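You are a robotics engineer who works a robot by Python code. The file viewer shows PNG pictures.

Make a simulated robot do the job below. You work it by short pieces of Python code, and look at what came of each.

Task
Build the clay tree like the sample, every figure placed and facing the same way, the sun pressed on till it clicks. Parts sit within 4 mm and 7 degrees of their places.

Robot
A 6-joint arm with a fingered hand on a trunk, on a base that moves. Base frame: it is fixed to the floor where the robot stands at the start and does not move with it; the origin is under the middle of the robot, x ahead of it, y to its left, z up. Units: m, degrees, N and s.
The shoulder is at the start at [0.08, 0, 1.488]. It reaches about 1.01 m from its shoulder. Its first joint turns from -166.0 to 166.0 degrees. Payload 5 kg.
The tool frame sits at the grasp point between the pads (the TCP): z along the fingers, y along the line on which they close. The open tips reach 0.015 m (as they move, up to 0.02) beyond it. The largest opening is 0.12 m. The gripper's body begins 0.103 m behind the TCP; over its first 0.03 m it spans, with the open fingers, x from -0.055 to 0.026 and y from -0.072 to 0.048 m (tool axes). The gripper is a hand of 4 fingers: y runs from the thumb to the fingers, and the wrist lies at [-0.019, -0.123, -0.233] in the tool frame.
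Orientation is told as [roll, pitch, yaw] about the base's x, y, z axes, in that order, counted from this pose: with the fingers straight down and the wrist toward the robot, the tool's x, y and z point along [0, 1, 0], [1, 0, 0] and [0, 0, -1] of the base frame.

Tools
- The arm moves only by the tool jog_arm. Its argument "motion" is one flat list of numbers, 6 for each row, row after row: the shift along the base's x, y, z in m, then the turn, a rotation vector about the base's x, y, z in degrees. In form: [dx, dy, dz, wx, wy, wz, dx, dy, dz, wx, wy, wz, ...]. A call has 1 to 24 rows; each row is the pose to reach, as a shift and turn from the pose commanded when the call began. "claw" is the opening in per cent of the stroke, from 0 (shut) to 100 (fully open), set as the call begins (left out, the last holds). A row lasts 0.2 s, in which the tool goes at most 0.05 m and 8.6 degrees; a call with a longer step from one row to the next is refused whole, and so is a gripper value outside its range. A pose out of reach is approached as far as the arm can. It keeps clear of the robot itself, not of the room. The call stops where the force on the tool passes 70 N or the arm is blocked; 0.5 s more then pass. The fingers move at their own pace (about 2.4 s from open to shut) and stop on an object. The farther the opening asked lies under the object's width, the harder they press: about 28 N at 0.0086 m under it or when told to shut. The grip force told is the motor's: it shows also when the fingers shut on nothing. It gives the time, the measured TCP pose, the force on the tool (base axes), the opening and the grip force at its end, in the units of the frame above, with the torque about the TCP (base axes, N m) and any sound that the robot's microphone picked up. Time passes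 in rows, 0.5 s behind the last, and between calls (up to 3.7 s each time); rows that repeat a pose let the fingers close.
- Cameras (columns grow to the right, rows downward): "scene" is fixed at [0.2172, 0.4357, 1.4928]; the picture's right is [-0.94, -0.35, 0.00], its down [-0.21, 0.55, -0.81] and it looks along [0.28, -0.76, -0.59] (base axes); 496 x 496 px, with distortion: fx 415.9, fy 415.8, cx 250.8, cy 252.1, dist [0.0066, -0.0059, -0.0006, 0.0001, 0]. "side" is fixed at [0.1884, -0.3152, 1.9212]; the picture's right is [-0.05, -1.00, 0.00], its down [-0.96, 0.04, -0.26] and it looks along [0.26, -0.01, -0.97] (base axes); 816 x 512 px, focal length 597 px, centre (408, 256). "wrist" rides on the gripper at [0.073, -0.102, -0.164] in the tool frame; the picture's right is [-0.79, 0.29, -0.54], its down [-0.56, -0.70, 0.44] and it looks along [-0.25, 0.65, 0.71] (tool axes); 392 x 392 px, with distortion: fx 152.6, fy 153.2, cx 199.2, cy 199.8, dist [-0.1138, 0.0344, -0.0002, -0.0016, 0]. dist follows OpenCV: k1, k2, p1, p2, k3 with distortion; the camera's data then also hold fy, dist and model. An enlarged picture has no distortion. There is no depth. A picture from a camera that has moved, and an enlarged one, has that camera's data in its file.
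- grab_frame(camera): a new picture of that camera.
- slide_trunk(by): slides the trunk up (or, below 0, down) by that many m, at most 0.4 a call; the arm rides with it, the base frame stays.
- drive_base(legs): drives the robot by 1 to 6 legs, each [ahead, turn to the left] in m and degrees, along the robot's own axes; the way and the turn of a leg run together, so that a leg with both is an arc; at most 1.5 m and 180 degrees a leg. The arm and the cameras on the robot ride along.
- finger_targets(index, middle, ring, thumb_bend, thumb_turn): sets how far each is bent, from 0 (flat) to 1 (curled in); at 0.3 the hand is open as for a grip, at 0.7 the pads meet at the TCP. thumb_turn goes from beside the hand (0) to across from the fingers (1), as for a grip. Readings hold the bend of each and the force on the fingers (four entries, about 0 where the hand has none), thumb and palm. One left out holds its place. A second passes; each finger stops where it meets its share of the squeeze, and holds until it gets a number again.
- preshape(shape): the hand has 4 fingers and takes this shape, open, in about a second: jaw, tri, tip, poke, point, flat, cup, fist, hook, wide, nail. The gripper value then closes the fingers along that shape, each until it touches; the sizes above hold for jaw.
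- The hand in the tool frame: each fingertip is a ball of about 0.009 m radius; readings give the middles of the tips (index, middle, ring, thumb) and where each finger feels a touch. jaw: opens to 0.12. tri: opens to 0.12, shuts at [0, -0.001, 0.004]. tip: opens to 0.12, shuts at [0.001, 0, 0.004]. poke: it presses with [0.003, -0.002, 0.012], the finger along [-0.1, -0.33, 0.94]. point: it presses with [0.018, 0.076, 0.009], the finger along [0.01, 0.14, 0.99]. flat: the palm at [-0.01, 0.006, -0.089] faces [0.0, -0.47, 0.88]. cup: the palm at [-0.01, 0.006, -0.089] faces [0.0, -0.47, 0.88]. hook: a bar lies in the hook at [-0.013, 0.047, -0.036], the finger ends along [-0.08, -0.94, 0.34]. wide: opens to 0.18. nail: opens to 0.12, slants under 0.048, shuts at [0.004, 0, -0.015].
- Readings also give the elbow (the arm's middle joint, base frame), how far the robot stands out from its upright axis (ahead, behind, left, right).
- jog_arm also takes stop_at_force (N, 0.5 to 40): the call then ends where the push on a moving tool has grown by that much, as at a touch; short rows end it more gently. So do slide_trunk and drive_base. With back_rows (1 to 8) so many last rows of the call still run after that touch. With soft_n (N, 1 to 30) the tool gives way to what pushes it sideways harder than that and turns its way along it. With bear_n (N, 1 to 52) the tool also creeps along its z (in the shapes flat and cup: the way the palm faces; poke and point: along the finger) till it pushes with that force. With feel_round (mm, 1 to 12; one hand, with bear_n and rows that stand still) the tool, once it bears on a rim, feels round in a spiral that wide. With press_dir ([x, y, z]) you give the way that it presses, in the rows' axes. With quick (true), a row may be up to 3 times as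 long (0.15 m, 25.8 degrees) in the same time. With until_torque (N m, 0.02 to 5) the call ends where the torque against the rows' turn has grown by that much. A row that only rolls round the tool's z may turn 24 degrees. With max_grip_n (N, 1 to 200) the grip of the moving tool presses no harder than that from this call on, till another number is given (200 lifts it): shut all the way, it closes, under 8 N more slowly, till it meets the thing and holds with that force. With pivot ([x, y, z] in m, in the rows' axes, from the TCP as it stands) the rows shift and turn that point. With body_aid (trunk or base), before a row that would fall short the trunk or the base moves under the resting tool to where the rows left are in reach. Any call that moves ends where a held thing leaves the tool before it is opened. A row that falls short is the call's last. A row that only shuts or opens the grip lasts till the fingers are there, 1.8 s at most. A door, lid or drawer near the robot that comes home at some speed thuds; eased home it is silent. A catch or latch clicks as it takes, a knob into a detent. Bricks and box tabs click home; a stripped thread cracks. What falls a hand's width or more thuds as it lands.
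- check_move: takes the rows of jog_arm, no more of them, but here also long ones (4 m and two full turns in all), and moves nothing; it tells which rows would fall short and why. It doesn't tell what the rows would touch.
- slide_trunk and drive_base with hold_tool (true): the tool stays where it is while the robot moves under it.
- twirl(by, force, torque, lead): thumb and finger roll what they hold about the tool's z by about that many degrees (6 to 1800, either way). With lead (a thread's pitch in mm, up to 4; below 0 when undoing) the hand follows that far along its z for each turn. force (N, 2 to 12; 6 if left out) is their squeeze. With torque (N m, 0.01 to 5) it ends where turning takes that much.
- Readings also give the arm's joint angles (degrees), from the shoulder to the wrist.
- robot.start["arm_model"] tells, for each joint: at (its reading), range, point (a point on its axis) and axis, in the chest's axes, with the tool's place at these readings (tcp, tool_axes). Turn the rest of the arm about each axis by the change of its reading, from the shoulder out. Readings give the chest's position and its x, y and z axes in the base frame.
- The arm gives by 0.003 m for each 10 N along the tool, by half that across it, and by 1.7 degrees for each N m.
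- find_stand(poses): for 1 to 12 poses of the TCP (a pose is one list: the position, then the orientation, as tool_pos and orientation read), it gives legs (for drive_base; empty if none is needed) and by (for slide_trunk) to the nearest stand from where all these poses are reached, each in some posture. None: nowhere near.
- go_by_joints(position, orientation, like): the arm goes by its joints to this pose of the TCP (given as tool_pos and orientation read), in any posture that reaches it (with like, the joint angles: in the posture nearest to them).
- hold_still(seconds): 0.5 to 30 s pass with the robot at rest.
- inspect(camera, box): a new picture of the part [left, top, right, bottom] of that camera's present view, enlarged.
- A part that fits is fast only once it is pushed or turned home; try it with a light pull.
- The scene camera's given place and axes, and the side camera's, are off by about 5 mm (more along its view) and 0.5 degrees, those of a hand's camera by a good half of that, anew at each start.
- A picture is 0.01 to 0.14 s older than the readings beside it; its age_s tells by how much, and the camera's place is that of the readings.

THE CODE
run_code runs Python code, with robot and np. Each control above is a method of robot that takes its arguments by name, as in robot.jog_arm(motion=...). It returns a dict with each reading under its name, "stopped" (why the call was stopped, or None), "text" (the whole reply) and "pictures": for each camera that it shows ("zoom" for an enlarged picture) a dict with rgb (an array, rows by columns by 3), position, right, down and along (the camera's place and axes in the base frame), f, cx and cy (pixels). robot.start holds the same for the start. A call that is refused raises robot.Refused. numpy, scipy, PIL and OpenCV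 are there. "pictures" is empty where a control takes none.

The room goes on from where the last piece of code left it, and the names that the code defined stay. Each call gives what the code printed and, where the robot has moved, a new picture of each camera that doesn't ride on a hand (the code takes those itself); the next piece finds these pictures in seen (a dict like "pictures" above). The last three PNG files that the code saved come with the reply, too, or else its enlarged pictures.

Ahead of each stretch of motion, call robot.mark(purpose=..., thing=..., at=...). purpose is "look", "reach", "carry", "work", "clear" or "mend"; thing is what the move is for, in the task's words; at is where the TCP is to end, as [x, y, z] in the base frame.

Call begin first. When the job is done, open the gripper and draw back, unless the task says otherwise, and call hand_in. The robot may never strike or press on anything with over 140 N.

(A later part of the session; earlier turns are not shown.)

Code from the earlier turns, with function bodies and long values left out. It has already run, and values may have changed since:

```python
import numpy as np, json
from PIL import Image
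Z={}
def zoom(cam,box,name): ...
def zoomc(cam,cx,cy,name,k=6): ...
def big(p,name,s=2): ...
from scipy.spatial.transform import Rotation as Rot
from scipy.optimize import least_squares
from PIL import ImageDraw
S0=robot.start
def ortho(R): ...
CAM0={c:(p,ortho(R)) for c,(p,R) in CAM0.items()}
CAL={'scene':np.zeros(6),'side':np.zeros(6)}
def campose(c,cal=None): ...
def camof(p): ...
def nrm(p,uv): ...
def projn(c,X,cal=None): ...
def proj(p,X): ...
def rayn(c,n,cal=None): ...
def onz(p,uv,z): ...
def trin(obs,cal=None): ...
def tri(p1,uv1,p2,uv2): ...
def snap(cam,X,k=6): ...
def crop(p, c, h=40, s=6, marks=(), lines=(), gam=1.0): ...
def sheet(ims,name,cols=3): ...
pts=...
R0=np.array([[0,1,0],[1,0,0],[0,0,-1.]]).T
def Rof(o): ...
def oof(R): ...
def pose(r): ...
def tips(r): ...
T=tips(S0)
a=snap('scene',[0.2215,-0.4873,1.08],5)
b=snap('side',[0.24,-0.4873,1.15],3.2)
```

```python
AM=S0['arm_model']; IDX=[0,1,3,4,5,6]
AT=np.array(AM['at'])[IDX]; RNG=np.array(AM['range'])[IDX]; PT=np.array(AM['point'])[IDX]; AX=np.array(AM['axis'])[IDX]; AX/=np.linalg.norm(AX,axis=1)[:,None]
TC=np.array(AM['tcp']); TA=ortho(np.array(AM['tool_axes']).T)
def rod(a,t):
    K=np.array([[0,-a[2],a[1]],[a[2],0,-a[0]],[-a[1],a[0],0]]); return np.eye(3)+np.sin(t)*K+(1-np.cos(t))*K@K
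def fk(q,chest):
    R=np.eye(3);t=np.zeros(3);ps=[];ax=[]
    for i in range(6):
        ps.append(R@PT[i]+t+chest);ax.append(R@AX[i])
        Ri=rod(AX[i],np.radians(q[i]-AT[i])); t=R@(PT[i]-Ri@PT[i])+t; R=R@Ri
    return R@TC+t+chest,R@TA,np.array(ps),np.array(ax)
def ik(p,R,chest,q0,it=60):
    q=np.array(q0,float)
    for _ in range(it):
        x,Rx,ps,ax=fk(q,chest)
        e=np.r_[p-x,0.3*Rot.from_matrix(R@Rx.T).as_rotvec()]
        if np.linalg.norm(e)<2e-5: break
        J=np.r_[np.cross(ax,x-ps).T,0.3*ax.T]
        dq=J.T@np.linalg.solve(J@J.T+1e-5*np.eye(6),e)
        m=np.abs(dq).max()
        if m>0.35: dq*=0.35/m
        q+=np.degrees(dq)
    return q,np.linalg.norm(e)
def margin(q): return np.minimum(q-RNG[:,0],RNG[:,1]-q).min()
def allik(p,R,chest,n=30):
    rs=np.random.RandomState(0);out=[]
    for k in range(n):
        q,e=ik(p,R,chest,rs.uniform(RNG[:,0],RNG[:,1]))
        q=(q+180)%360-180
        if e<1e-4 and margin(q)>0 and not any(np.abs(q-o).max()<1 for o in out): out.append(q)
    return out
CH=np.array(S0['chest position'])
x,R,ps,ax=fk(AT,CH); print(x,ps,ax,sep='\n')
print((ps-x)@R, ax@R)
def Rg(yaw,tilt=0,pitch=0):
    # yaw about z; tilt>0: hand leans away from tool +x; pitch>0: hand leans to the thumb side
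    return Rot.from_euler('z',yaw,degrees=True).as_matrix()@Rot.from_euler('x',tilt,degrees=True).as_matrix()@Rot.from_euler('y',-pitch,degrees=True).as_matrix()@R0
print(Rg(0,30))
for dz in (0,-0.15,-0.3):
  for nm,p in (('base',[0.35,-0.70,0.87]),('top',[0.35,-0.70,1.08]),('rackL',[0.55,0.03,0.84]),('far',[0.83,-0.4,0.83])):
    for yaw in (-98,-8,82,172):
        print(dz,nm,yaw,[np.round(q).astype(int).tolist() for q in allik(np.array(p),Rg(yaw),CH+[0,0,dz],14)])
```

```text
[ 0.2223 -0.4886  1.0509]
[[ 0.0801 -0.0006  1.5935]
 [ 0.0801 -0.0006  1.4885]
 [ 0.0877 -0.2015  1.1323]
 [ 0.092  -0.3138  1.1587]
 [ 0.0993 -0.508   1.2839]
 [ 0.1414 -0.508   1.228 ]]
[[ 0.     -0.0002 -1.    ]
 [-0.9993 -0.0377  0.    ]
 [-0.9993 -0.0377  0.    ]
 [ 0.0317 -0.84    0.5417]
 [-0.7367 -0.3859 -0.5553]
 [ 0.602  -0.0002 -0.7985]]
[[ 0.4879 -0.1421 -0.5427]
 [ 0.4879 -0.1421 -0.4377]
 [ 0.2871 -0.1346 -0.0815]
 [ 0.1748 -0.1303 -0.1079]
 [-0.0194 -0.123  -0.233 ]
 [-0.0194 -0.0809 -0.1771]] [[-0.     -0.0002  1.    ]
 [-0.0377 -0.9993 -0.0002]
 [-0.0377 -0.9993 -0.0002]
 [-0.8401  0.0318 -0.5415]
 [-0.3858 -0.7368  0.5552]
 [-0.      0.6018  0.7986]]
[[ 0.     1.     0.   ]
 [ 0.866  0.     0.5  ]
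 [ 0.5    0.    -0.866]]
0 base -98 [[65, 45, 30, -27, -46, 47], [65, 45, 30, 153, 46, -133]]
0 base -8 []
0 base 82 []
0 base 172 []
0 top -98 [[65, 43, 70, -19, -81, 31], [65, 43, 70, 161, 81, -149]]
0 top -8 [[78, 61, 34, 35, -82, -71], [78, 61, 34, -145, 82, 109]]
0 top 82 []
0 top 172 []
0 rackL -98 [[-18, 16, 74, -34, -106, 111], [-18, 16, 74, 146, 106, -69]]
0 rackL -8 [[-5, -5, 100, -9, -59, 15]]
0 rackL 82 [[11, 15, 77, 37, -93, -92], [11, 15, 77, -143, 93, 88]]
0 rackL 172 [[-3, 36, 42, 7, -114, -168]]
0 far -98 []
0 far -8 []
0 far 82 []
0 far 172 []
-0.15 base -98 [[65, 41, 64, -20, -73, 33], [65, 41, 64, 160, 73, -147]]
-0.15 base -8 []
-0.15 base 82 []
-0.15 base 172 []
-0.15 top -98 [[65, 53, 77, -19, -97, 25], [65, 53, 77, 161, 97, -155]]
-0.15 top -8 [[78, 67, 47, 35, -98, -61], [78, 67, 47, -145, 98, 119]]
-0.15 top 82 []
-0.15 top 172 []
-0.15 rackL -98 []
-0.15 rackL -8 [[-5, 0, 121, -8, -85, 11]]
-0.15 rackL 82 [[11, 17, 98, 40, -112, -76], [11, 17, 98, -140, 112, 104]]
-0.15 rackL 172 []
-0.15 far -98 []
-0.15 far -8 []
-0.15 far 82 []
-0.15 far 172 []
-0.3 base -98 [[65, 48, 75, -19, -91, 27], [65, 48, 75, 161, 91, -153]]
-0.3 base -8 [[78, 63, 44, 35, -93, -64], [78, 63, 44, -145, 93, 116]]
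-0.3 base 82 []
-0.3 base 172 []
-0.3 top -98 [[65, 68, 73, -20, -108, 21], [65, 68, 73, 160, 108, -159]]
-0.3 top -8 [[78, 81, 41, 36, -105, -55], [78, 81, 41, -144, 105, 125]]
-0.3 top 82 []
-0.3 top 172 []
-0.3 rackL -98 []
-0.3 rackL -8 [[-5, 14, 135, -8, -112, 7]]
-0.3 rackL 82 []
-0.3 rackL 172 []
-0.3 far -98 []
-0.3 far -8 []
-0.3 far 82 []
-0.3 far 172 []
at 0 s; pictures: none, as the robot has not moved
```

```python
from scipy.ndimage import map_coordinates, gaussian_filter
def edgepts(p,P,N,w=3.0,sig=0.7):
    a=p['rgb'].astype(float); s=np.arange(-w-1,w+1.01,0.25); out=[];st=[]
    g=p.setdefault('_g',None)
    if g is None: g=p['_g']=np.stack([gaussian_filter(a[...,c],sig) for c in range(3)])
    for x,n in zip(P,N):
        q=x[None]+s[:,None]*n[None]-0.5
        v=np.stack([map_coordinates(g[c],[q[:,1],q[:,0]],order=1,mode='nearest') for c in range(3)],1)
        d=np.linalg.norm(v[4:]-v[:-4],axis=1); ss=s[2:-2]
        i=int(np.argmax(d)); lo,hi=max(i-4,0),min(i+5,len(d)); ww=np.maximum(d[lo:hi]-0.6*d[i],0)+1e-9
        out.append(x+n*(ss[lo:hi]@ww/ww.sum())); st.append(d[i])
    return np.array(out),np.array(st)
def fitline(p,a,b,w=3,t0=0.15,t1=0.85):
    a=np.array(a,float);b=np.array(b,float);L=np.linalg.norm(b-a);d=(b-a)/L;n=np.array([-d[1],d[0]])
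    t=np.linspace(t0,t1,max(7,int(L/1.5)));P=a+t[:,None]*(b-a)
    E,s=edgepts(p,P,[n]*len(P),w); off=(E-P)@n
    r=least_squares(lambda x:x[0]+x[1]*(t-.5)-off,[np.median(off),0],loss='cauchy',f_scale=0.4).x
    A=a+n*(r[0]-.5*r[1]);B=b+n*(r[0]+.5*r[1]); return np.cross(np.r_[A,1],np.r_[B,1])
def isect(l,m): x=np.cross(l,m); return x[:2]/x[2]
def quad(p,C,w=3):
    C=np.array(C,float)
    for ww in (w,min(w,2)):
        L=[fitline(p,C[i],C[(i+1)%4],ww) for i in range(4)]
        C=np.array([isect(L[i-1],L[i]) for i in range(4)])
    h=np.c_[C,np.ones(4)]
    return C,isect(np.cross(h[0],h[2]),np.cross(h[1],h[3]))
def circ(p,c,r,w=3,arc=(0,360)):
    x=np.array([c[0],c[1],r],float)
    for ww in(w,min(2,w)):
        t=np.radians(np.linspace(*arc,48));N=np.c_[np.cos(t),np.sin(t)]
        E,s=edgepts(p,x[:2]+x[2]*N,N,ww)
        x=least_squares(lambda x:np.linalg.norm(E-x[:2],axis=1)-x[2],x,loss='cauchy',f_scale=0.4).x
    return x
def ring(x): t=np.linspace(0,2*np.pi,40); return np.c_[x[0]+x[2]*np.cos(t),x[1]+x[2]*np.sin(t)]
def sq(c,hx,hy,yaw):
    R=Rot.from_euler('z',yaw,degrees=True).as_matrix()
    return np.array(c)+np.array([[hx,hy,0],[hx,-hy,0],[-hx,-hy,0],[-hx,hy,0]])@R.T
# first rough calibration
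OBS={k:[(camof(Z[a]),nrm(Z[a],u)),(camof(Z[b]),nrm(Z[b],v))] for k,(a,u,b,v) in pts.items()}
known=[(T[0],'scene',nrm(Z['h0c'],(107,301))),(T[3],'scene',nrm(Z['h0c'],(418,341))),(T[0],'side',nrm(Z['h0s'],(331,160))),(T[3],'side',nrm(Z['h0s'],(378,474)))]
def rough(x):
    cal={'scene':x[:6],'side':x[6:]}; r=[]
    X={}
    for k,o in OBS.items():
        X[k],_=trin(o,cal)
        for c,n in o: r+=list((projn(c,X[k],cal)-n)/0.0005)
    for P,c,n in known: r+=list((projn(c,P,cal)-n)/0.0015)
    r+=[(X['red'][2]-X['purple'][2])/0.0007,(X['yellow'][2]-X['orange'][2])/0.0007,(X['hubL'][2]-X['hubS'][2])/0.0007,(X['hubM'][2]-X['hubS'][2])/0.0007,(X['hL'][2]-X['hR'][2])/0.0007]
    r+=list(x[[0,1,2,6,7,8]]/0.005)+list(x[[3,4,5,9,10,11]]/np.radians(0.5))
    return np.array(r)
s=least_squares(rough,np.zeros(12)); CAL={'scene':s.x[:6],'side':s.x[6:]}; print(s.x,s.cost)
X={k:trin(o)[0] for k,o in OBS.items()}
for k,o in OBS.items(): print(k,*trin(o))
```

```text
[ 0.0027 -0.0051  0.0048  0.0062 -0.003   0.0089  0.0018  0.      0.002   0.001   0.0055  0.0029] 5.686579642135351
rodtop [ 0.3595 -0.6997  1.0381] 0.0003954852567421138
hL [ 0.3651 -0.6388  0.8318] 0.0002861171150940724
hR [ 0.3338 -0.7537  0.8319] 9.022736612002529e-05
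hF [ 0.3229 -0.6895  0.8309] 0.00023426989295333698
bFL [ 0.438  -0.6285  0.8294] 3.421075247125285e-05
bNR [ 0.2808 -0.7702  0.8313] 9.267105013314428e-06
rackhole [ 0.5644 -0.1821  0.8212] 0.00013596517731054964
orange [ 0.5142 -0.4149  0.8411] 0.00017330800812400847
purple [ 0.4365 -0.3983  0.8411] 0.00011713298938904673
red [0.6153 0.0508 0.8409] 0.00022190418602614987
yellow [ 0.5206 -0.0101  0.8409] 0.000240591307546573
syel [ 0.6516 -0.631   0.9377] 0.00031547587823048504
sred [ 0.6218 -0.7708  0.9376] 0.00035727744360666423
spur [ 0.6468 -0.6543  1.0058] 0.00022025306398427166
greentop [0.6709 0.0612 0.869 ] 0.00013004036386719201
tealtop [ 0.66   -0.1952  0.863 ] 0.00016678937574968883
bluetop [ 0.7081 -0.2572  0.8469] 0.001158953226208783
hubL [ 0.8401 -0.3945  0.8289] 0.0002292179548136726
hubM [ 0.803  -0.2191  0.8284] 0.0003785947849940045
hubS [ 0.5601 -0.4668  0.8285] 6.26671048397527e-05
at 0 s; pictures: none, as the robot has not moved
```

```python
def fitsq(c,hx,hy,yaw,name,cams=('side','scene'),w=3,half=None):
    ims=[];ob=[];Cs=[]
    for cam in cams:
        p=snap(cam,c); C0=proj(p,sq(c,hx,hy,yaw)); C,m=quad(p,C0,w)
        ob.append((cam,nrm(p,m))); Cs.append((p,C))
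        hh=half or int(max(24,np.ptp(C0,axis=0).max()*0.75)); s=max(1,int(240/2/hh))
        ims.append(crop(p,m,hh,s,marks=[m],lines=[list(C)+[C[0]]]).resize((240,240)))
    Xc,e=trin(ob) if len(cams)==2 else (onz(Cs[0][0],m,c[2]),0)
    W=np.array([onz(Cs[0][0],u,Xc[2]) for u in Cs[0][1]])
    dy=(W[0]-W[1]+W[3]-W[2])/2; dx=(W[0]-W[3]+W[1]-W[2])/2
    print(name,Xc,'miss %.2f'%(e*1e3),'size %.2f %.2f'%(np.linalg.norm(dx)*1e3,np.linalg.norm(dy)*1e3),'yaw %.1f %.1f'%(np.degrees(np.arctan2(dx[1],dx[0])),np.degrees(np.arctan2(-dy[0],dy[1]))))
    if len(cams)==2: F[name]=ob
    FC[name]=[[(camof(p),nrm(p,u)) for u in C] for p,C in Cs]
    return ims
F={};FC={};ims=[]
for k in('hL','hR','hF'): ims+=fitsq(X[k],.0034,.0034,-15,k)
ims+=fitsq(X['rackhole'],.0035,.0035,-12.5,'rackhole')
ims+=fitsq(X['hubL'],.0127,.0127,-2,'hubL',w=4)
ims+=fitsq(X['hubM'],.0127,.0127,-6,'hubM',w=4)
ims+=fitsq(X['hubS'],.012,.012,-10,'hubS',w=4)
ims+=fitsq(X['hubS'],.004,.004,-10,'hubSh')
sheet(ims,'a',4)
```

```text
hL [ 0.3651 -0.639   0.8315] miss 0.11 size 6.91 6.93 yaw -15.0 -15.2
hR [ 0.3339 -0.7541  0.8313] miss 0.05 size 6.86 7.06 yaw -15.4 -15.2
hF [ 0.3228 -0.6893  0.8313] miss 0.30 size 6.79 7.01 yaw -15.4 -14.9
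rackhole [ 0.5645 -0.1821  0.8209] miss 0.08 size 7.86 7.88 yaw -11.7 -13.4
hubL [ 0.841  -0.3943  0.8294] miss 2.40 size 25.26 25.92 yaw 0.0 -2.7
hubM [ 0.8036 -0.2192  0.8284] miss 0.86 size 25.49 25.63 yaw -7.5 -6.8
hubS [ 0.5599 -0.467   0.8284] miss 0.13 size 25.46 25.60 yaw -11.9 -12.0
hubSh [ 0.5598 -0.4671  0.8285] miss 0.23 size 8.88 9.22 yaw -10.5 -11.7
at 0 s; pictures: a.png
```

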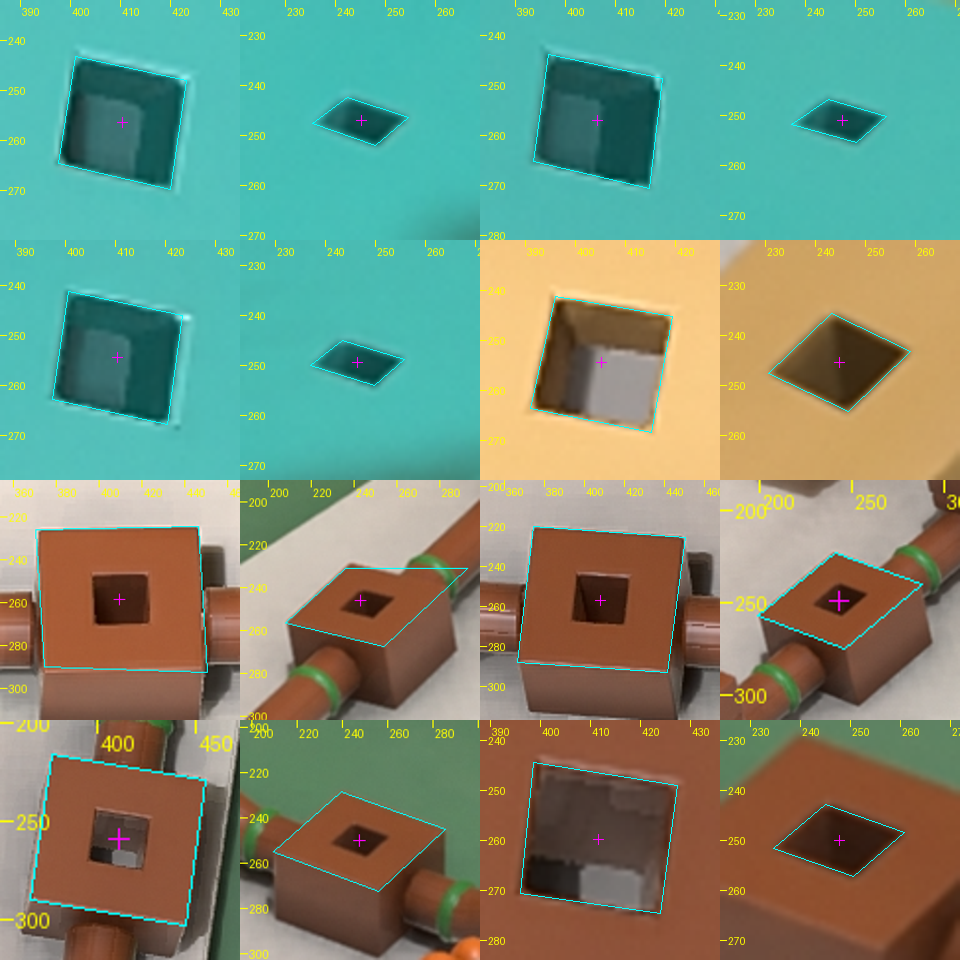

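```python
del F['hubL'],F['hubM'],F['hubS']
ims=[]
ims+=fitsq(X['hubL'],.0046,.0046,-2.5,'hubLh'); ims+=fitsq(X['hubM'],.0046,.0046,-7,'hubMh')
sk={'L0':((308,214),(173,210)),'L1':((403,225),(213,188)),'L2':((641,220),(298,109)),'L3':((737,206),(327,69)),
    'M0':((69,266),(95,322)),'M1':((150,285),(140,301)),'M2':((310,295),(221,236)),'M3':((386,288),(253,195))}
for k,(u,v) in sk.items():
    X[k],e=tri(Z['s_branch'],u,Z['c_branch'],v)
    ims+=fitsq(X[k],.0035,.0035,-2.5 if k[0]=='L' else -7,k,w=4)
for k,(u,v) in {'S0':((599,158),(107,18)),'S1':((576,311),(295.5,86))}.items():
    X[k],e=tri(Z['s_right'],u,Z['r5'],v); ims+=fitsq(X[k],.0035,.0035,-12,k,w=4)
sheet(ims,'a',6)
a=snap('side',X['rodtop']);b=snap('scene',X['rodtop']);Z['rts']=a;Z['rtc']=b
sheet([crop(a,proj(a,X['rodtop']),35,7),crop(b,proj(b,X['rodtop']),35,7)],'b',2)
```

```text
hubLh [ 0.8408 -0.3949  0.8284] miss 1.00 size 8.83 8.84 yaw 0.4 -0.3
hubMh [ 0.8036 -0.2192  0.8286] miss 0.84 size 8.78 8.95 yaw -7.0 -7.0
L0 [ 0.8435 -0.2678  0.8524] miss 0.98 size 6.83 6.89 yaw -1.9 -1.2
L1 [ 0.8423 -0.3233  0.8384] miss 1.09 size 6.88 6.97 yaw -0.7 -0.7
L2 [ 0.8392 -0.4663  0.8383] miss 0.92 size 6.77 6.93 yaw -0.2 -1.6
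L3 [ 0.8379 -0.5218  0.8524] miss 0.94 size 6.77 6.89 yaw 0.0 -1.5
M0 [ 0.8147 -0.1266  0.8525] miss 0.68 size 6.78 6.99 yaw -6.7 -6.9
M1 [ 0.8093 -0.1718  0.8386] miss 0.81 size 6.80 6.94 yaw -6.8 -7.0
M2 [ 0.7979 -0.2665  0.8385] miss 0.77 size 6.82 7.01 yaw -6.7 -6.9
M3 [ 0.7924 -0.3118  0.8526] miss 0.72 size 6.85 7.02 yaw -6.3 -7.9
S0 [ 0.6103 -0.4779  0.8485] miss 0.31 size 6.90 6.97 yaw -10.5 -12.6
S1 [ 0.5093 -0.4561  0.8485] miss 0.03 size 6.96 7.01 yaw -11.8 -12.7
at 0 s; pictures: a.png, b.png
```

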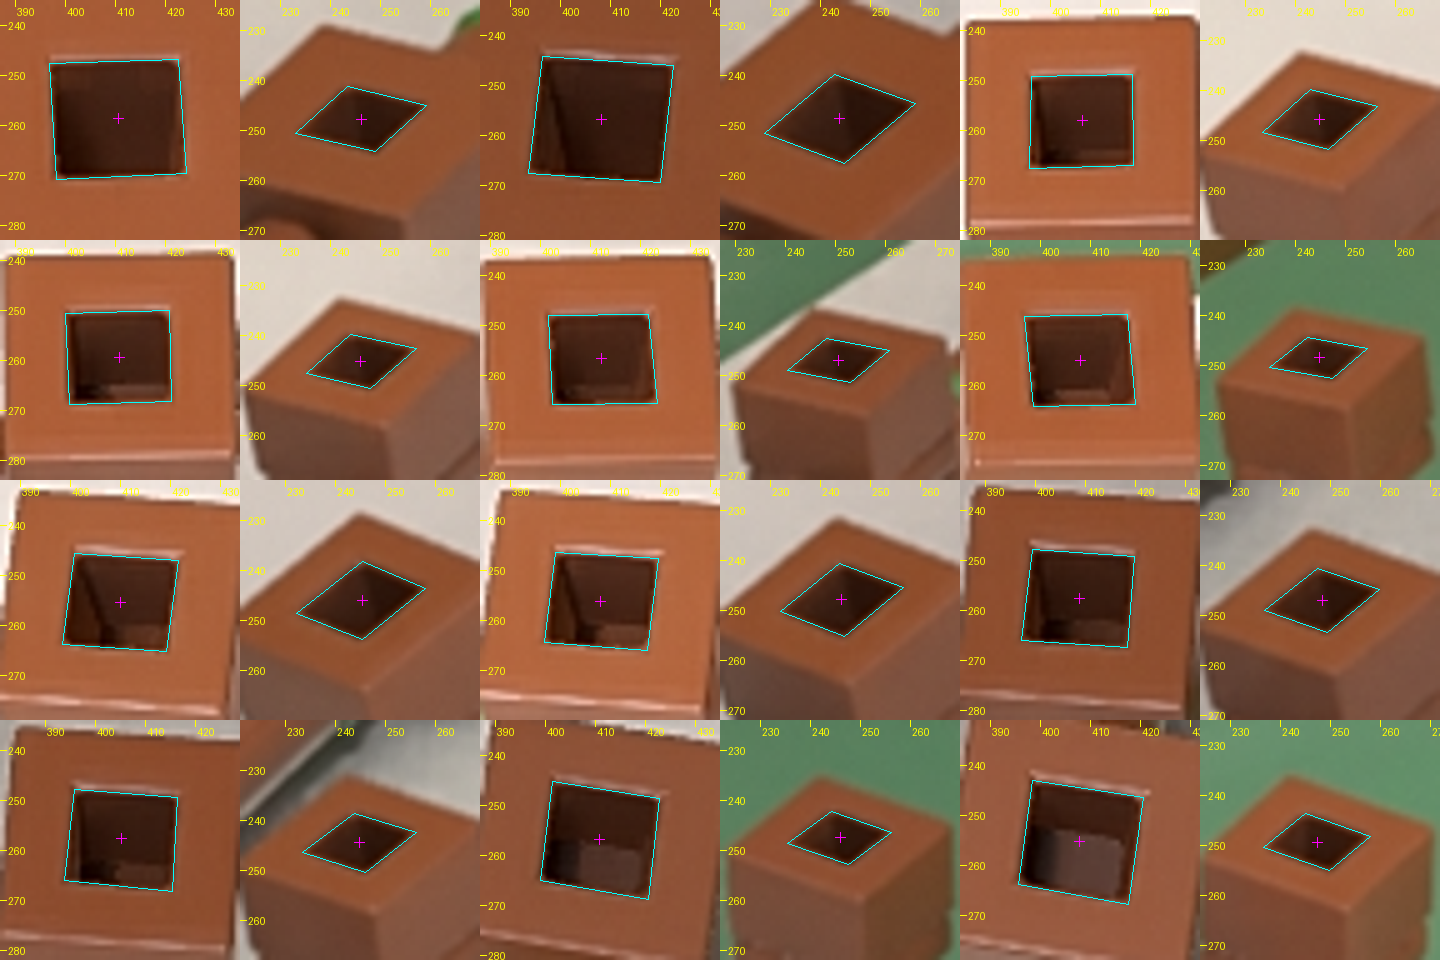

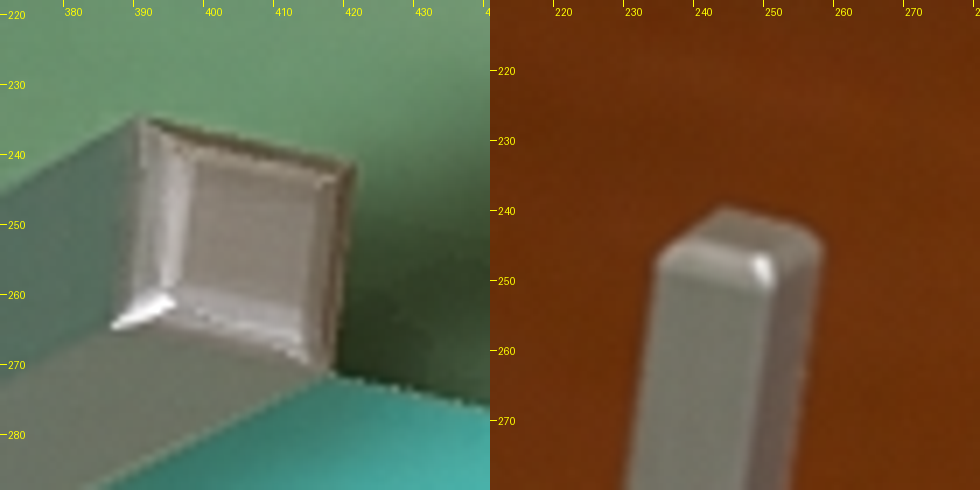

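```python
F['rodtop']=[('side',nrm(Z['rts'],(406.3,251.6))),('scene',nrm(Z['rtc'],(246.8,243.2)))]
print(trin(F['rodtop']))
ims=[]
for k in('red','yellow','orange','purple','syel','sred','spur'):
    ob=[]
    for cam in('side','scene'):
        p=snap(cam,X[k]); o,_=campose(cam); r0=0.0038*p['f']/np.linalg.norm(X[k]-o)
        c=circ(p,proj(p,X[k]),r0,3); ob.append((cam,nrm(p,c[:2]))); ims.append(crop(p,c,20,5,marks=[c],lines=[ring(c)]))
    F[k]=ob; print(k,*trin(ob))
for k,rr in(('greentop',.0065),('tealtop',.0065),('bluetop',.0065)): pass
sheet(ims,'a',7)
d=(X['red']-X['orange'])/6; d[2]=0
RK={}
for i,k in enumerate(['orange','pot','candleA','empty','deer','pink','red']): RK[k]=X['orange']+d*i
for i,k in enumerate(['purple','candleB','leafA','turtle','leafB','yellow','blue']): RK[k]=X['purple']+d*i
for k in RK: RK[k][2]=0.821
RK['green']=np.r_[X['greentop'][:2],.811];RK['teal']=np.r_[X['tealtop'][:2],.811];RK['bluebead']=np.r_[X['bluetop'][:2],.811]
RK['sun']=onz(Z['c_near'],(139,150),.811)
PIC={}
for k in RK:
    PIC[k]={cam:snap(cam,RK[k]+[0,0,.02]) for cam in('side','scene')}
def scale(p,P,hs=np.arange(0,0.061,0.01)): return [proj(p,P+[0,0,h]) for h in hs]
def show(ks,name):
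    ims=[]
    for cam in('side','scene'):
        for k in ks:
            p=PIC[k][cam]; ims.append(crop(p,proj(p,RK[k]+[0,0,.022]),(100,90) if cam=='side' else (100,100),2,marks=scale(p,RK[k])))
    sheet(ims,name,len(ks))
show(['turtle','deer','pink','pot'],'b');show(['sun','green','teal','bluebead'],'c')
```

```text
(array([ 0.3595, -0.6993,  1.0393]), np.float64(0.0004494235124779593))
red [0.6147 0.0508 0.8411] 3.819644562028685e-05
yellow [ 0.5204 -0.0102  0.8406] 3.3594343473619044e-05
orange [ 0.5137 -0.415   0.8414] 0.00025682833264345473
purple [ 0.4361 -0.3982  0.8415] 0.0004509418989519643
syel [ 0.6512 -0.6307  0.9383] 0.0006581136973902061
sred [ 0.6214 -0.7707  0.9379] 0.0003886111341311917
spur [ 0.6467 -0.6546  1.0048] 9.546232340455132e-05
at 0 s; pictures: a.png, b.png, c.png
```

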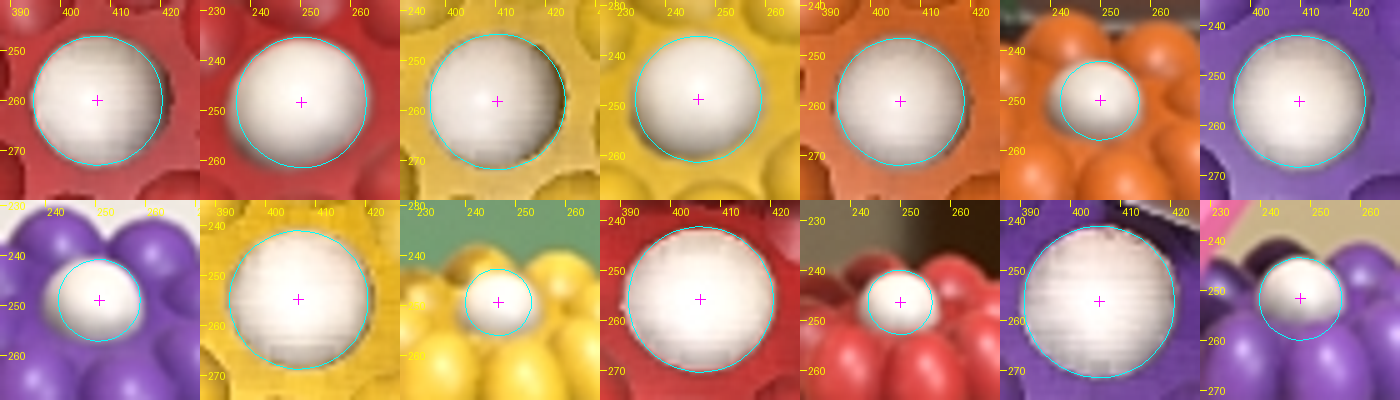

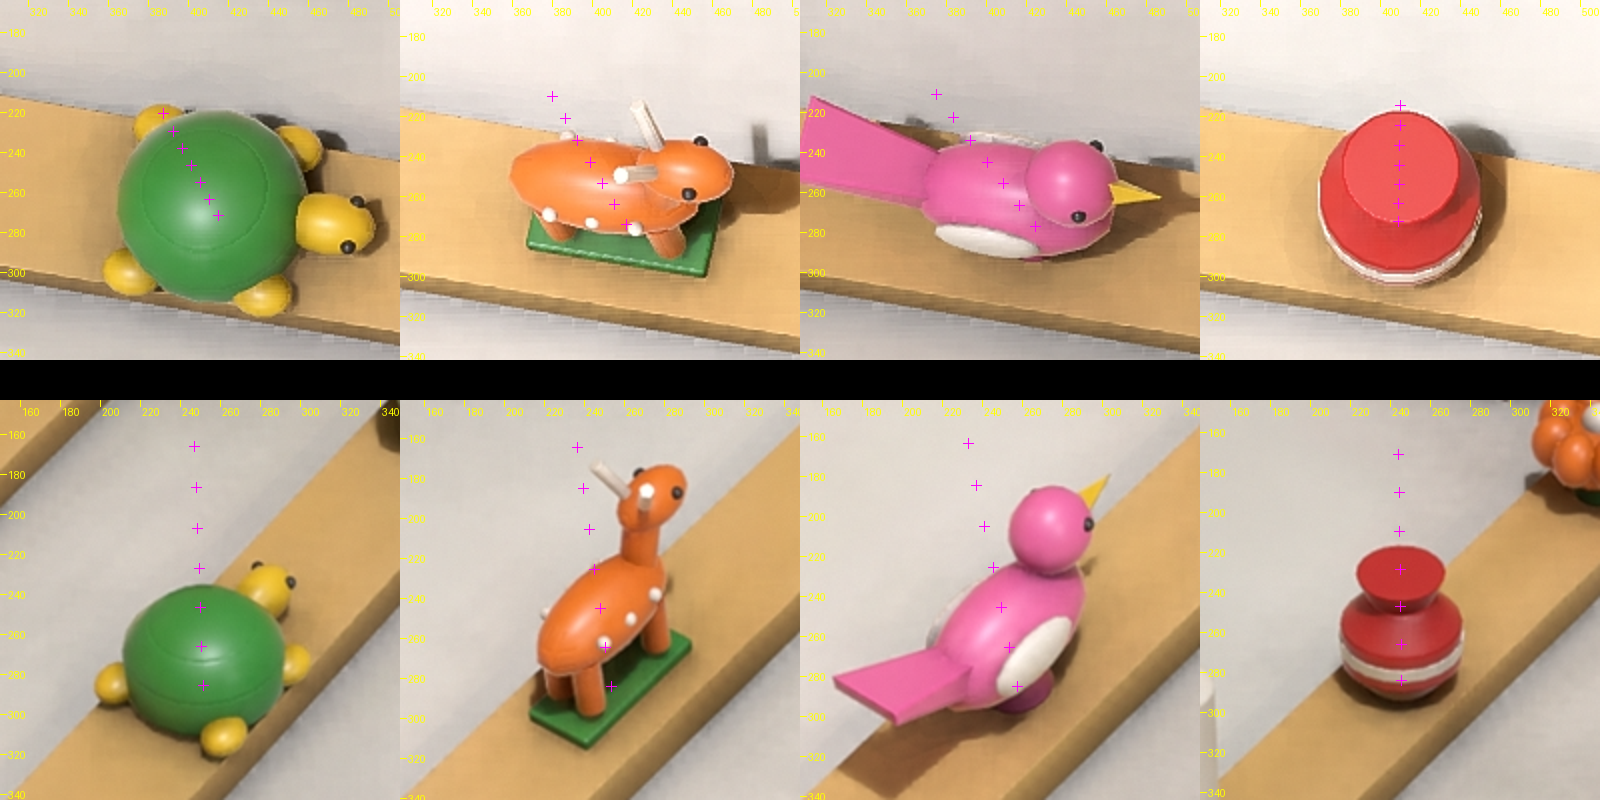

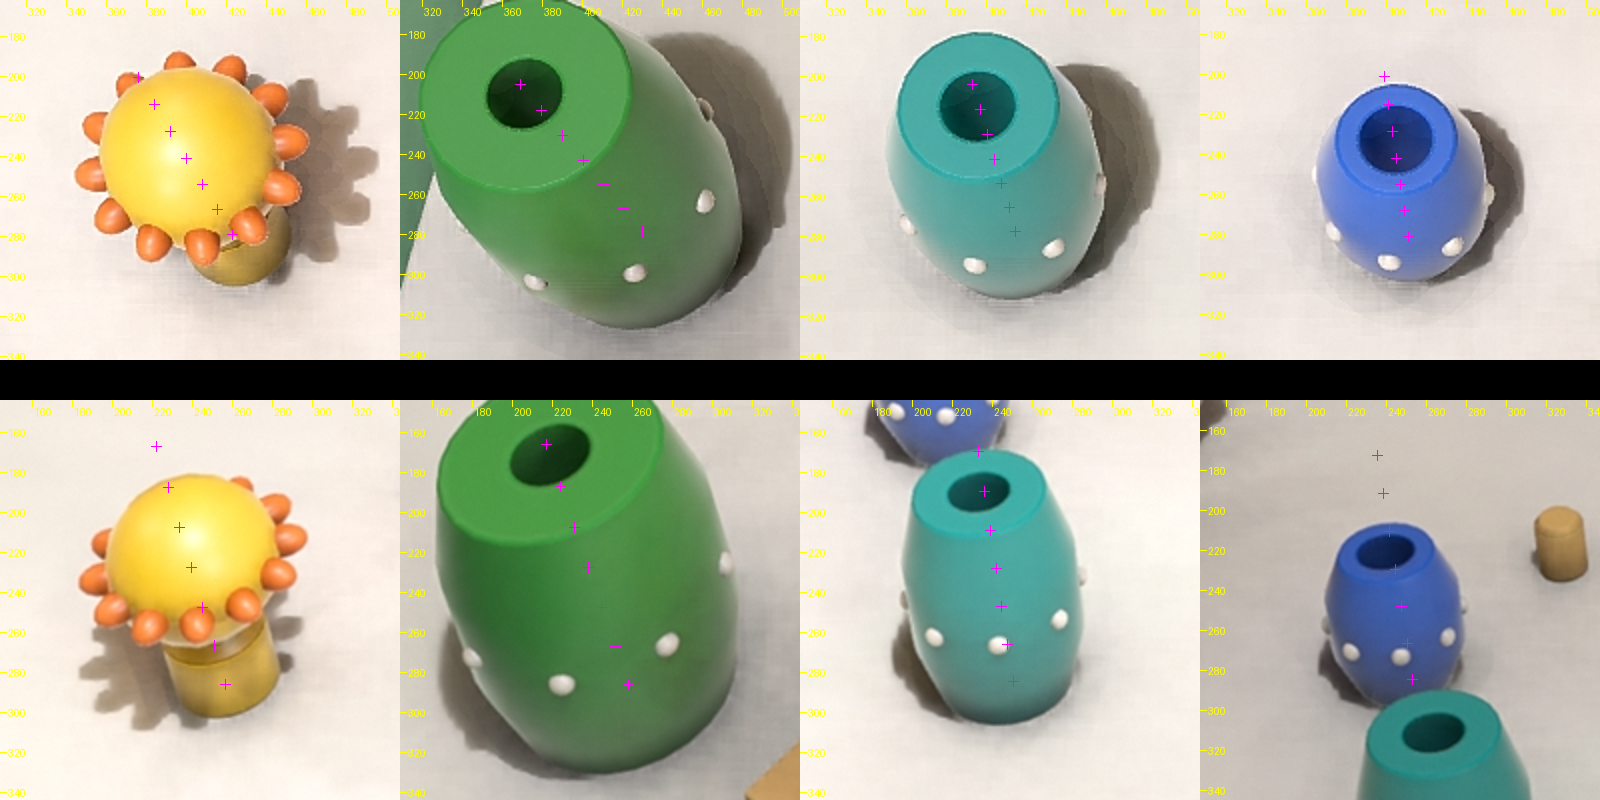

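```python
sd=S0['pictures']['side']; sc=S0['pictures']['scene']
TB=[onz(sd,u,0.809) for u in((114,281),(684,375),(697,83),(195,10))]; print(np.array(TB))
print('base front', [onz(sd,u,z) for u,z in(((278,383),0.25),((325,382),0.25),((400,462),0.25),((193,465),.25))])
print('legs',[onz(sd,u,0.0) for u in((237,329),(440,362),(592,381))])
PSI=-15.2
ROD=np.array([0.3595,-0.6993,0.8314])
def tree(u,v,h): 
    c,s=np.cos(np.radians(PSI)),np.sin(np.radians(PSI)); return ROD+np.array([c*v-s*u,s*v+c*u,h])
P=[('potpick',RK['pot']+[0,0,.03],-12.5,0),('pot',tree(-.0595,-.01,.02),PSI,0),
('turtlepick',RK['turtle']+[0,0,.02],-102.5,12),('turtle',tree(0,-.038,.02),PSI-90,12),
('deerpick',RK['deer']+[0,0,.03],167.5,0),('deerpick2',RK['deer']+[0,0,.03],167.5,-15),('deer',tree(.0595,-.01,.03),PSI,-15),('deerB',tree(.0595,-.01,.03),PSI+180,0),
('bluepick',RK['blue']+[0,0,.025],167.5,0),('bluepickup',RK['blue']+[0,0,.08],167.5,0),('blue',tree(.093,0,.19),PSI,0),('blueB',tree(.093,0,.19),PSI+180,0),
('green',RK['green']+[0,0,.04],10,35),('greenlow',tree(0,0,.04),PSI,35),('greentop',tree(0,0,.27),PSI,35),
('L',X['hubL'],-1.3,35),('M',X['hubM'],-7,35),('S',X['hubS'],-102,35),('candleR',tree(-.127,0,.14),PSI,0),('candleL',tree(.127,0,.14),PSI,0),('sun',tree(0,0,.27),PSI,0),('red',RK['red']+[0,0,.025],-12.5,0),('purple',RK['purple']+[0,0,.025],-12.5,0)]
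def test(sh,verbose=True):
    ch=np.array([sh[0]-0.08,sh[1],sh[2]]);bad=[]
    for nm,p,y,t in P:
        az=np.degrees(np.arctan2(p[1]-sh[1],p[0]-sh[0])); rel=(y-az+180)%360-180
        q,e=ik(p,Rg(y,t),ch,[-az,35,75,0,-80,-rel],100)
        ok=e<1e-4 and margin(q)>0
        ps=fk(q,ch)[2]
        if verbose: print('%-11s'%nm,ok,np.round(q).astype(int),'elbow',ps[2].round(2))
        if not ok: bad.append(nm)
    return bad
for sy in(-0.2,-0.3,-0.4):
  for sx in (0.0,0.06):
    for sz in (1.25,1.32,1.40,1.48):
        print(sx,sy,sz,test([sx,sy,sz],False))
```

```text
[[ 0.4567  0.2354  0.809 ]
 [ 0.234  -0.8223  0.809 ]
 [ 0.8273 -0.9453  0.809 ]
 [ 1.0506  0.1088  0.809 ]]
base front [array([0.2833, 0.039 , 0.25  ]), array([ 0.2804, -0.0898,  0.25  ]), array([ 0.0634, -0.287 ,  0.25  ]), array([0.0799, 0.2619, 0.25  ])]
legs [array([0.4738, 0.226 , 0.    ]), array([ 0.3402, -0.4221,  0.    ]), array([ 0.2601, -0.8976,  0.    ])]
0.0 -0.2 1.25 ['turtlepick', 'deerpick', 'deerpick2', 'deerB', 'bluepick', 'bluepickup', 'blue', 'blueB', 'greentop', 'L', 'candleL', 'sun']
0.0 -0.2 1.32 ['turtlepick', 'deerpick', 'deerpick2', 'deerB', 'bluepickup', 'blueB', 'greentop', 'L', 'sun']
0.0 -0.2 1.4 ['deerpick', 'deerpick2', 'deerB', 'bluepick', 'bluepickup', 'blueB', 'L', 'M']
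0.0 -0.2 1.48 ['deerpick', 'deerpick2', 'deerB', 'bluepick', 'bluepickup', 'blueB', 'greenlow', 'L', 'M']
0.06 -0.2 1.25 ['turtlepick', 'deerpick', 'deerpick2', 'deerB', 'bluepick', 'bluepickup', 'blue', 'blueB', 'greentop', 'L', 'candleL', 'sun']
0.06 -0.2 1.32 ['turtlepick', 'deerpick', 'deerpick2', 'deerB', 'bluepick', 'bluepickup', 'blue', 'blueB', 'greentop', 'L', 'sun']
0.06 -0.2 1.4 ['turtlepick', 'deerpick', 'deerpick2', 'deerB', 'bluepickup', 'blueB', 'greentop', 'L']
0.06 -0.2 1.48 ['deerpick', 'bluepick', 'blueB', 'greenlow', 'L', 'M']
0.0 -0.3 1.25 ['turtlepick', 'deerpick', 'deerpick2', 'deerB', 'bluepick', 'bluepickup', 'blue', 'blueB', 'greentop', 'L', 'candleL', 'sun']
0.0 -0.3 1.32 ['turtlepick', 'deerpick', 'deerpick2', 'deerB', 'bluepick', 'bluepickup', 'blue', 'blueB', 'greentop', 'L', 'sun']
0.0 -0.3 1.4 ['turtlepick', 'deerpick', 'deerpick2', 'deerB', 'bluepick', 'bluepickup', 'blueB', 'greentop', 'L', 'M', 'sun']
0.0 -0.3 1.48 ['deerpick', 'deerpick2', 'deerB', 'bluepick', 'bluepickup', 'blueB', 'green', 'L', 'M']
0.06 -0.3 1.25 ['turtlepick', 'deerpick', 'deerpick2', 'deerB', 'bluepick', 'bluepickup', 'blue', 'blueB', 'greentop', 'candleR', 'candleL', 'sun']
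0.06 -0.3 1.32 ['turtlepick', 'deerpick', 'deerpick2', 'deerB', 'bluepickup', 'blue', 'blueB', 'greentop', 'L', 'candleL', 'sun']
0.06 -0.3 1.4 ['turtlepick', 'deerpick2', 'deerB', 'bluepick', 'blueB', 'greentop', 'L', 'sun']
0.06 -0.3 1.48 ['deerpick', 'deerpick2', 'deerB', 'bluepick', 'bluepickup', 'blueB', 'L', 'M']
0.0 -0.4 1.25 ['turtlepick', 'deerpick', 'deerB', 'bluepick', 'bluepickup', 'blue', 'blueB', 'greentop', 'L', 'candleR', 'candleL', 'sun']
0.0 -0.4 1.32 ['turtlepick', 'deerpick', 'deerpick2', 'deerB', 'bluepick', 'bluepickup', 'blue', 'blueB', 'greentop', 'L', 'sun']
0.0 -0.4 1.4 ['turtlepick', 'deerpick', 'deerpick2', 'deerB', 'bluepick', 'bluepickup', 'blueB', 'greentop', 'L', 'M', 'sun']
0.0 -0.4 1.48 ['deerpick', 'deerpick2', 'deerB', 'bluepick', 'bluepickup', 'blueB', 'green', 'L', 'M', 'red']
0.06 -0.4 1.25 ['turtlepick', 'deerpick', 'deerpick2', 'deerB', 'bluepick', 'bluepickup', 'blue', 'blueB', 'greenlow', 'greentop', 'candleR', 'candleL', 'sun']
0.06 -0.4 1.32 ['turtlepick', 'deerpick', 'deerpick2', 'deerB', 'bluepick', 'bluepickup', 'blue', 'blueB', 'greentop', 'candleL', 'sun']
0.06 -0.4 1.4 ['turtlepick', 'deerpick', 'deerB', 'bluepick', 'bluepickup', 'blueB', 'greentop', 'L', 'sun']
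0.06 -0.4 1.48 ['deerpick', 'deerpick2', 'deerB', 'bluepick', 'bluepickup', 'blueB', 'greentop', 'L', 'M']
at 0 s; pictures: none, as the robot has not moved
```

```python
W0=PT[4].copy(); SH0=PT[1].copy(); WT=TA.T@(W0-TC)
L1=np.linalg.norm(PT[2]-SH0); L2=np.linalg.norm(W0-PT[2])
def angd(v): return np.degrees(np.arctan2(np.hypot(v[0],v[1]),-v[2]))
a1_0=angd(PT[2]-SH0); a2_0=angd(W0-PT[2]); az0=np.degrees(np.arctan2(W0[1]-SH0[1],W0[0]-SH0[0]))
print(L1,L2,a1_0,a2_0,az0,WT)
def aik(p,R,sh,head=0,flip=False):
    Rh=Rot.from_euler('z',-head,degrees=True).as_matrix()
    w=Rh@(p+R@WT-np.array(sh)); R=Rh@R
    D=np.linalg.norm(w)
    if D>L1+L2-1e-4: return None
    g=np.degrees(np.arccos((D*D-L1*L1-L2*L2)/(2*L1*L2)))
    a1=angd(w)-np.degrees(np.arctan2(L2*np.sin(np.radians(g)),L1+L2*np.cos(np.radians(g))))
    q=np.zeros(6); q[0]=(AT[0]-(np.degrees(np.arctan2(w[1],w[0]))-az0)+180)%360-180; q[1]=AT[1]+a1-a1_0; q[2]=AT[2]+g-(a2_0-a1_0)
    R3=rod(AX[0],np.radians(q[0]-AT[0]))@rod(AX[1],np.radians(q[1]-AT[1]))@rod(AX[2],np.radians(q[2]-AT[2]))
    Rz=rod(AX[3],np.radians(-AT[3]))@rod(AX[4],np.radians(-AT[4]))@rod(AX[5],np.radians(-AT[5]))
    e1=AX[3]; e2=rod(AX[3],np.radians(-AT[3]))@AX[4]; e2-=e1*(e1@e2); e2/=np.linalg.norm(e2); B=np.c_[e1,e2,np.cross(e1,e2)]
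    M=B.T@(R3.T@R@TA.T@Rz.T)@B
    a,b,c=Rot.from_matrix(M).as_euler('XYX',degrees=True)
    if not flip: a,b,c=(a+360)%360-180,-b,(c+360)%360-180
    q[3:]=a,b,c
    return q
print(aik(*fk(AT,CH)[:2],CH+SH0),AT)
def zr(p,R,sxy,head=0,m=2):
    zs=np.arange(1.05,1.562,0.01); ok=[]
    for z in zs:
        good=False
        for fl in (False,True):
            q=aik(p,R,[sxy[0],sxy[1],z],head,fl)
            if q is not None and margin(q)>m and q[2]>15: good=True
        ok.append(good)
    zz=zs[np.array(ok)]
    return '%.2f-%.2f'%(zz.min(),zz.max()) if len(zz) else '   --    '
stands=[(0.08,0),(0.07,-0.15),(0.06,-0.25),(0.04,-0.35),(0.02,-0.45),(0.0,-0.55)]
print(' '*11,stands)
for nm,p,y,t in P: print('%-11s'%nm,'   '.join(zr(p,Rg(y,t),s) for s in stands))
```

```text
0.4090195716588633 0.342139401414102 29.440922156284092 116.30147348187876 -87.8329634153087 [-0.0194 -0.123  -0.233 ]
[  87.84     24.       98.79     41.3419 -114.4106  -67.309 ] [  87.84   24.     98.79   41.34 -114.41  -67.31]
            [(0.08, 0), (0.07, -0.15), (0.06, -0.25), (0.04, -0.35), (0.02, -0.45), (0.0, -0.55)]
potpick     1.15-1.56   1.19-1.56   1.19-1.56   1.19-1.56   1.19-1.56   1.17-1.56
pot            --       1.08-1.52   1.17-1.56   1.21-1.56   1.23-1.56   1.23-1.56
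turtlepick  1.30-1.56   1.41-1.56   1.45-1.56   1.46-1.56   1.43-1.51   1.35-1.37
turtle      1.05-1.53   1.13-1.56   1.19-1.56   1.23-1.56   1.28-1.56   1.35-1.56
deerpick       --       1.46-1.48   1.43-1.44      --          --          --    
deerpick2      --       1.47-1.50   1.44-1.47   1.37-1.40   1.25-1.26      --    
deer        1.05-1.55   1.15-1.56   1.19-1.56   1.21-1.56   1.25-1.56   1.26-1.56
deerB          --       1.43-1.46   1.51-1.56   1.55-1.56      --          --    
bluepick    1.51-1.54   1.45-1.49   1.38-1.40      --          --          --    
bluepickup  1.56-1.56   1.51-1.54   1.43-1.45      --          --          --    
blue        1.20-1.56   1.35-1.56   1.38-1.56   1.39-1.56   1.39-1.56   1.41-1.56
blueB          --          --          --          --          --          --    
green       1.05-1.56   1.05-1.56   1.05-1.55   1.05-1.49   1.05-1.40   1.05-1.22
greenlow       --       1.17-1.38   1.25-1.52   1.27-1.56   1.25-1.56   1.21-1.56
greentop       --       1.40-1.56   1.48-1.56   1.50-1.56   1.48-1.56   1.44-1.56
L              --          --       1.05-1.23   1.05-1.27   1.05-1.28   1.05-1.24
M           1.05-1.32   1.05-1.42   1.05-1.44   1.05-1.42   1.05-1.38   1.05-1.30
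S           1.05-1.56   1.05-1.56   1.08-1.56   1.12-1.56   1.17-1.56   1.22-1.56
candleR        --       1.05-1.54   1.24-1.56   1.31-1.56   1.34-1.56   1.34-1.56
candleL     1.20-1.56   1.31-1.56   1.33-1.56   1.34-1.56   1.34-1.56   1.35-1.56
sun         1.08-1.56   1.38-1.56   1.44-1.56   1.47-1.56   1.47-1.56   1.48-1.56
red         1.17-1.56   1.15-1.56   1.12-1.56   1.05-1.51   1.05-1.36      --    
purple      1.18-1.56   1.21-1.56   1.21-1.56   1.22-1.56   1.21-1.56   1.22-1.56
at 0 s; pictures: none, as the robot has not moved
```

```python
stands=[(0.08,0),(0.10,-0.15),(0.095,-0.19),(0.09,-0.23),(0.085,-0.27)]
print(' '*22,stands)
def row(nm,p,y,t,pi=0): print('%-11s %4d %3d %3d'%(nm,y,t,pi),'   '.join(zr(p,Rg(y,t,pi),s,-12,1.5) for s in stands))
for t in (0,-15,-30,-45):
    row('deerpick',RK['deer']+[0,0,.02],167.5,t); row('deerup',RK['deer']+[0,0,.05],167.5,t)
    row('bluepick',RK['blue']+[0,0,.015],167.5,t); row('blueup',RK['blue']+[0,0,.045],167.5,t)
    row('blue',tree(.093,0,.19),PSI,t)
for t in (25,30,35):
    row('L',X['hubL'],-1.3,t); row('M',X['hubM'],-7,t); row('top',tree(0,0,.26),PSI,t); row('low',tree(0,0,.04),PSI,t)
for t in (0,10,20): row('pot',tree(-.0595,-.01,.02),PSI,t); row('candleR',tree(-.127,0,.14),PSI,t); row('pink',tree(-.093,0,.19),PSI,t)
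```

```text
[(0.08, 0), (0.1, -0.15), (0.095, -0.19), (0.09, -0.23), (0.085, -0.27)]
deerpick     167   0   0    --       1.48-1.51   1.47-1.50   1.46-1.48   1.44-1.46
deerup       167   0   0    --       1.51-1.54   1.50-1.53   1.49-1.51   1.47-1.49
bluepick     167   0   0 1.50-1.53   1.47-1.52   1.44-1.49   1.41-1.45   1.38-1.41
blueup       167   0   0 1.53-1.56   1.50-1.55   1.47-1.52   1.44-1.48   1.41-1.44
blue         -15   0   0 1.20-1.56   1.36-1.56   1.38-1.56   1.39-1.56   1.39-1.56
deerpick     167 -15   0    --       1.49-1.53   1.48-1.52   1.46-1.51   1.45-1.50
deerup       167 -15   0    --       1.52-1.56   1.51-1.55   1.49-1.54   1.48-1.53
bluepick     167 -15   0 1.50-1.55   1.46-1.55   1.44-1.53   1.41-1.51   1.38-1.48
blueup       167 -15   0 1.53-1.56   1.49-1.56   1.47-1.56   1.44-1.54   1.41-1.51
blue         -15 -15   0 1.17-1.56   1.32-1.56   1.34-1.56   1.35-1.56   1.36-1.56
deerpick     167 -30   0 1.44-1.44   1.48-1.52   1.47-1.52   1.46-1.51   1.44-1.50
deerup       167 -30   0 1.47-1.47   1.51-1.55   1.50-1.55   1.49-1.54   1.47-1.53
bluepick     167 -30   0 1.50-1.54   1.45-1.56   1.42-1.55   1.39-1.53   1.35-1.51
blueup       167 -30   0 1.53-1.56   1.48-1.56   1.45-1.56   1.42-1.56   1.38-1.54
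blue         -15 -30   0 1.11-1.56   1.27-1.56   1.29-1.56   1.31-1.56   1.32-1.56
deerpick     167 -45   0    --       1.47-1.49   1.46-1.49   1.45-1.49   1.43-1.49
deerup       167 -45   0    --       1.50-1.52   1.49-1.52   1.48-1.52   1.46-1.52
bluepick     167 -45   0 1.49-1.51   1.43-1.54   1.39-1.53   1.35-1.52   1.30-1.51
blueup       167 -45   0 1.52-1.54   1.46-1.56   1.42-1.56   1.38-1.55   1.33-1.54
blue         -15 -45   0 1.05-1.56   1.21-1.56   1.23-1.56   1.27-1.56   1.34-1.56
L             -1  25   0    --       1.05-1.27   1.05-1.31   1.05-1.34   1.05-1.36
M             -7  25   0 1.05-1.37   1.05-1.49   1.05-1.50   1.05-1.50   1.05-1.50
top          -15  25   0    --       1.42-1.56   1.45-1.56   1.47-1.56   1.49-1.56
low          -15  25   0    --       1.20-1.46   1.23-1.52   1.25-1.56   1.27-1.56
L             -1  30   0    --       1.05-1.23   1.05-1.28   1.05-1.31   1.05-1.34
M             -7  30   0 1.05-1.35   1.05-1.47   1.05-1.48   1.05-1.49   1.05-1.49
top          -15  30   0    --       1.42-1.56   1.46-1.56   1.48-1.56   1.50-1.56
low          -15  30   0    --       1.20-1.43   1.24-1.49   1.26-1.54   1.28-1.56
L             -1  35   0    --       1.05-1.19   1.05-1.24   1.05-1.28   1.05-1.31
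M             -7  35   0 1.05-1.32   1.05-1.46   1.05-1.47   1.05-1.47   1.05-1.48
top          -15  35   0    --       1.42-1.56   1.46-1.56   1.49-1.56   1.50-1.56
low          -15  35   0    --       1.20-1.39   1.24-1.45   1.27-1.51   1.28-1.55
pot          -15   0   0    --       1.10-1.53   1.14-1.56   1.17-1.56   1.20-1.56
candleR      -15   0   0    --       1.08-1.55   1.18-1.56   1.23-1.56   1.27-1.56
pink         -15   0   0    --       1.21-1.56   1.27-1.56   1.31-1.56   1.34-1.56
pot          -15  10   0    --       1.11-1.47   1.16-1.53   1.19-1.56   1.22-1.56
candleR      -15  10   0    --       1.05-1.46   1.19-1.54   1.25-1.56   1.29-1.56
pink         -15  10   0    --       1.22-1.56   1.29-1.56   1.33-1.56   1.36-1.56
pot          -15  20   0    --       1.12-1.39   1.17-1.46   1.21-1.52   1.24-1.56
candleR      -15  20   0    --       1.05-1.31   1.18-1.45   1.26-1.54   1.31-1.56
pink         -15  20   0    --       1.21-1.48   1.29-1.56   1.34-1.56   1.38-1.56
at 0 s; pictures: none, as the robot has not moved
```

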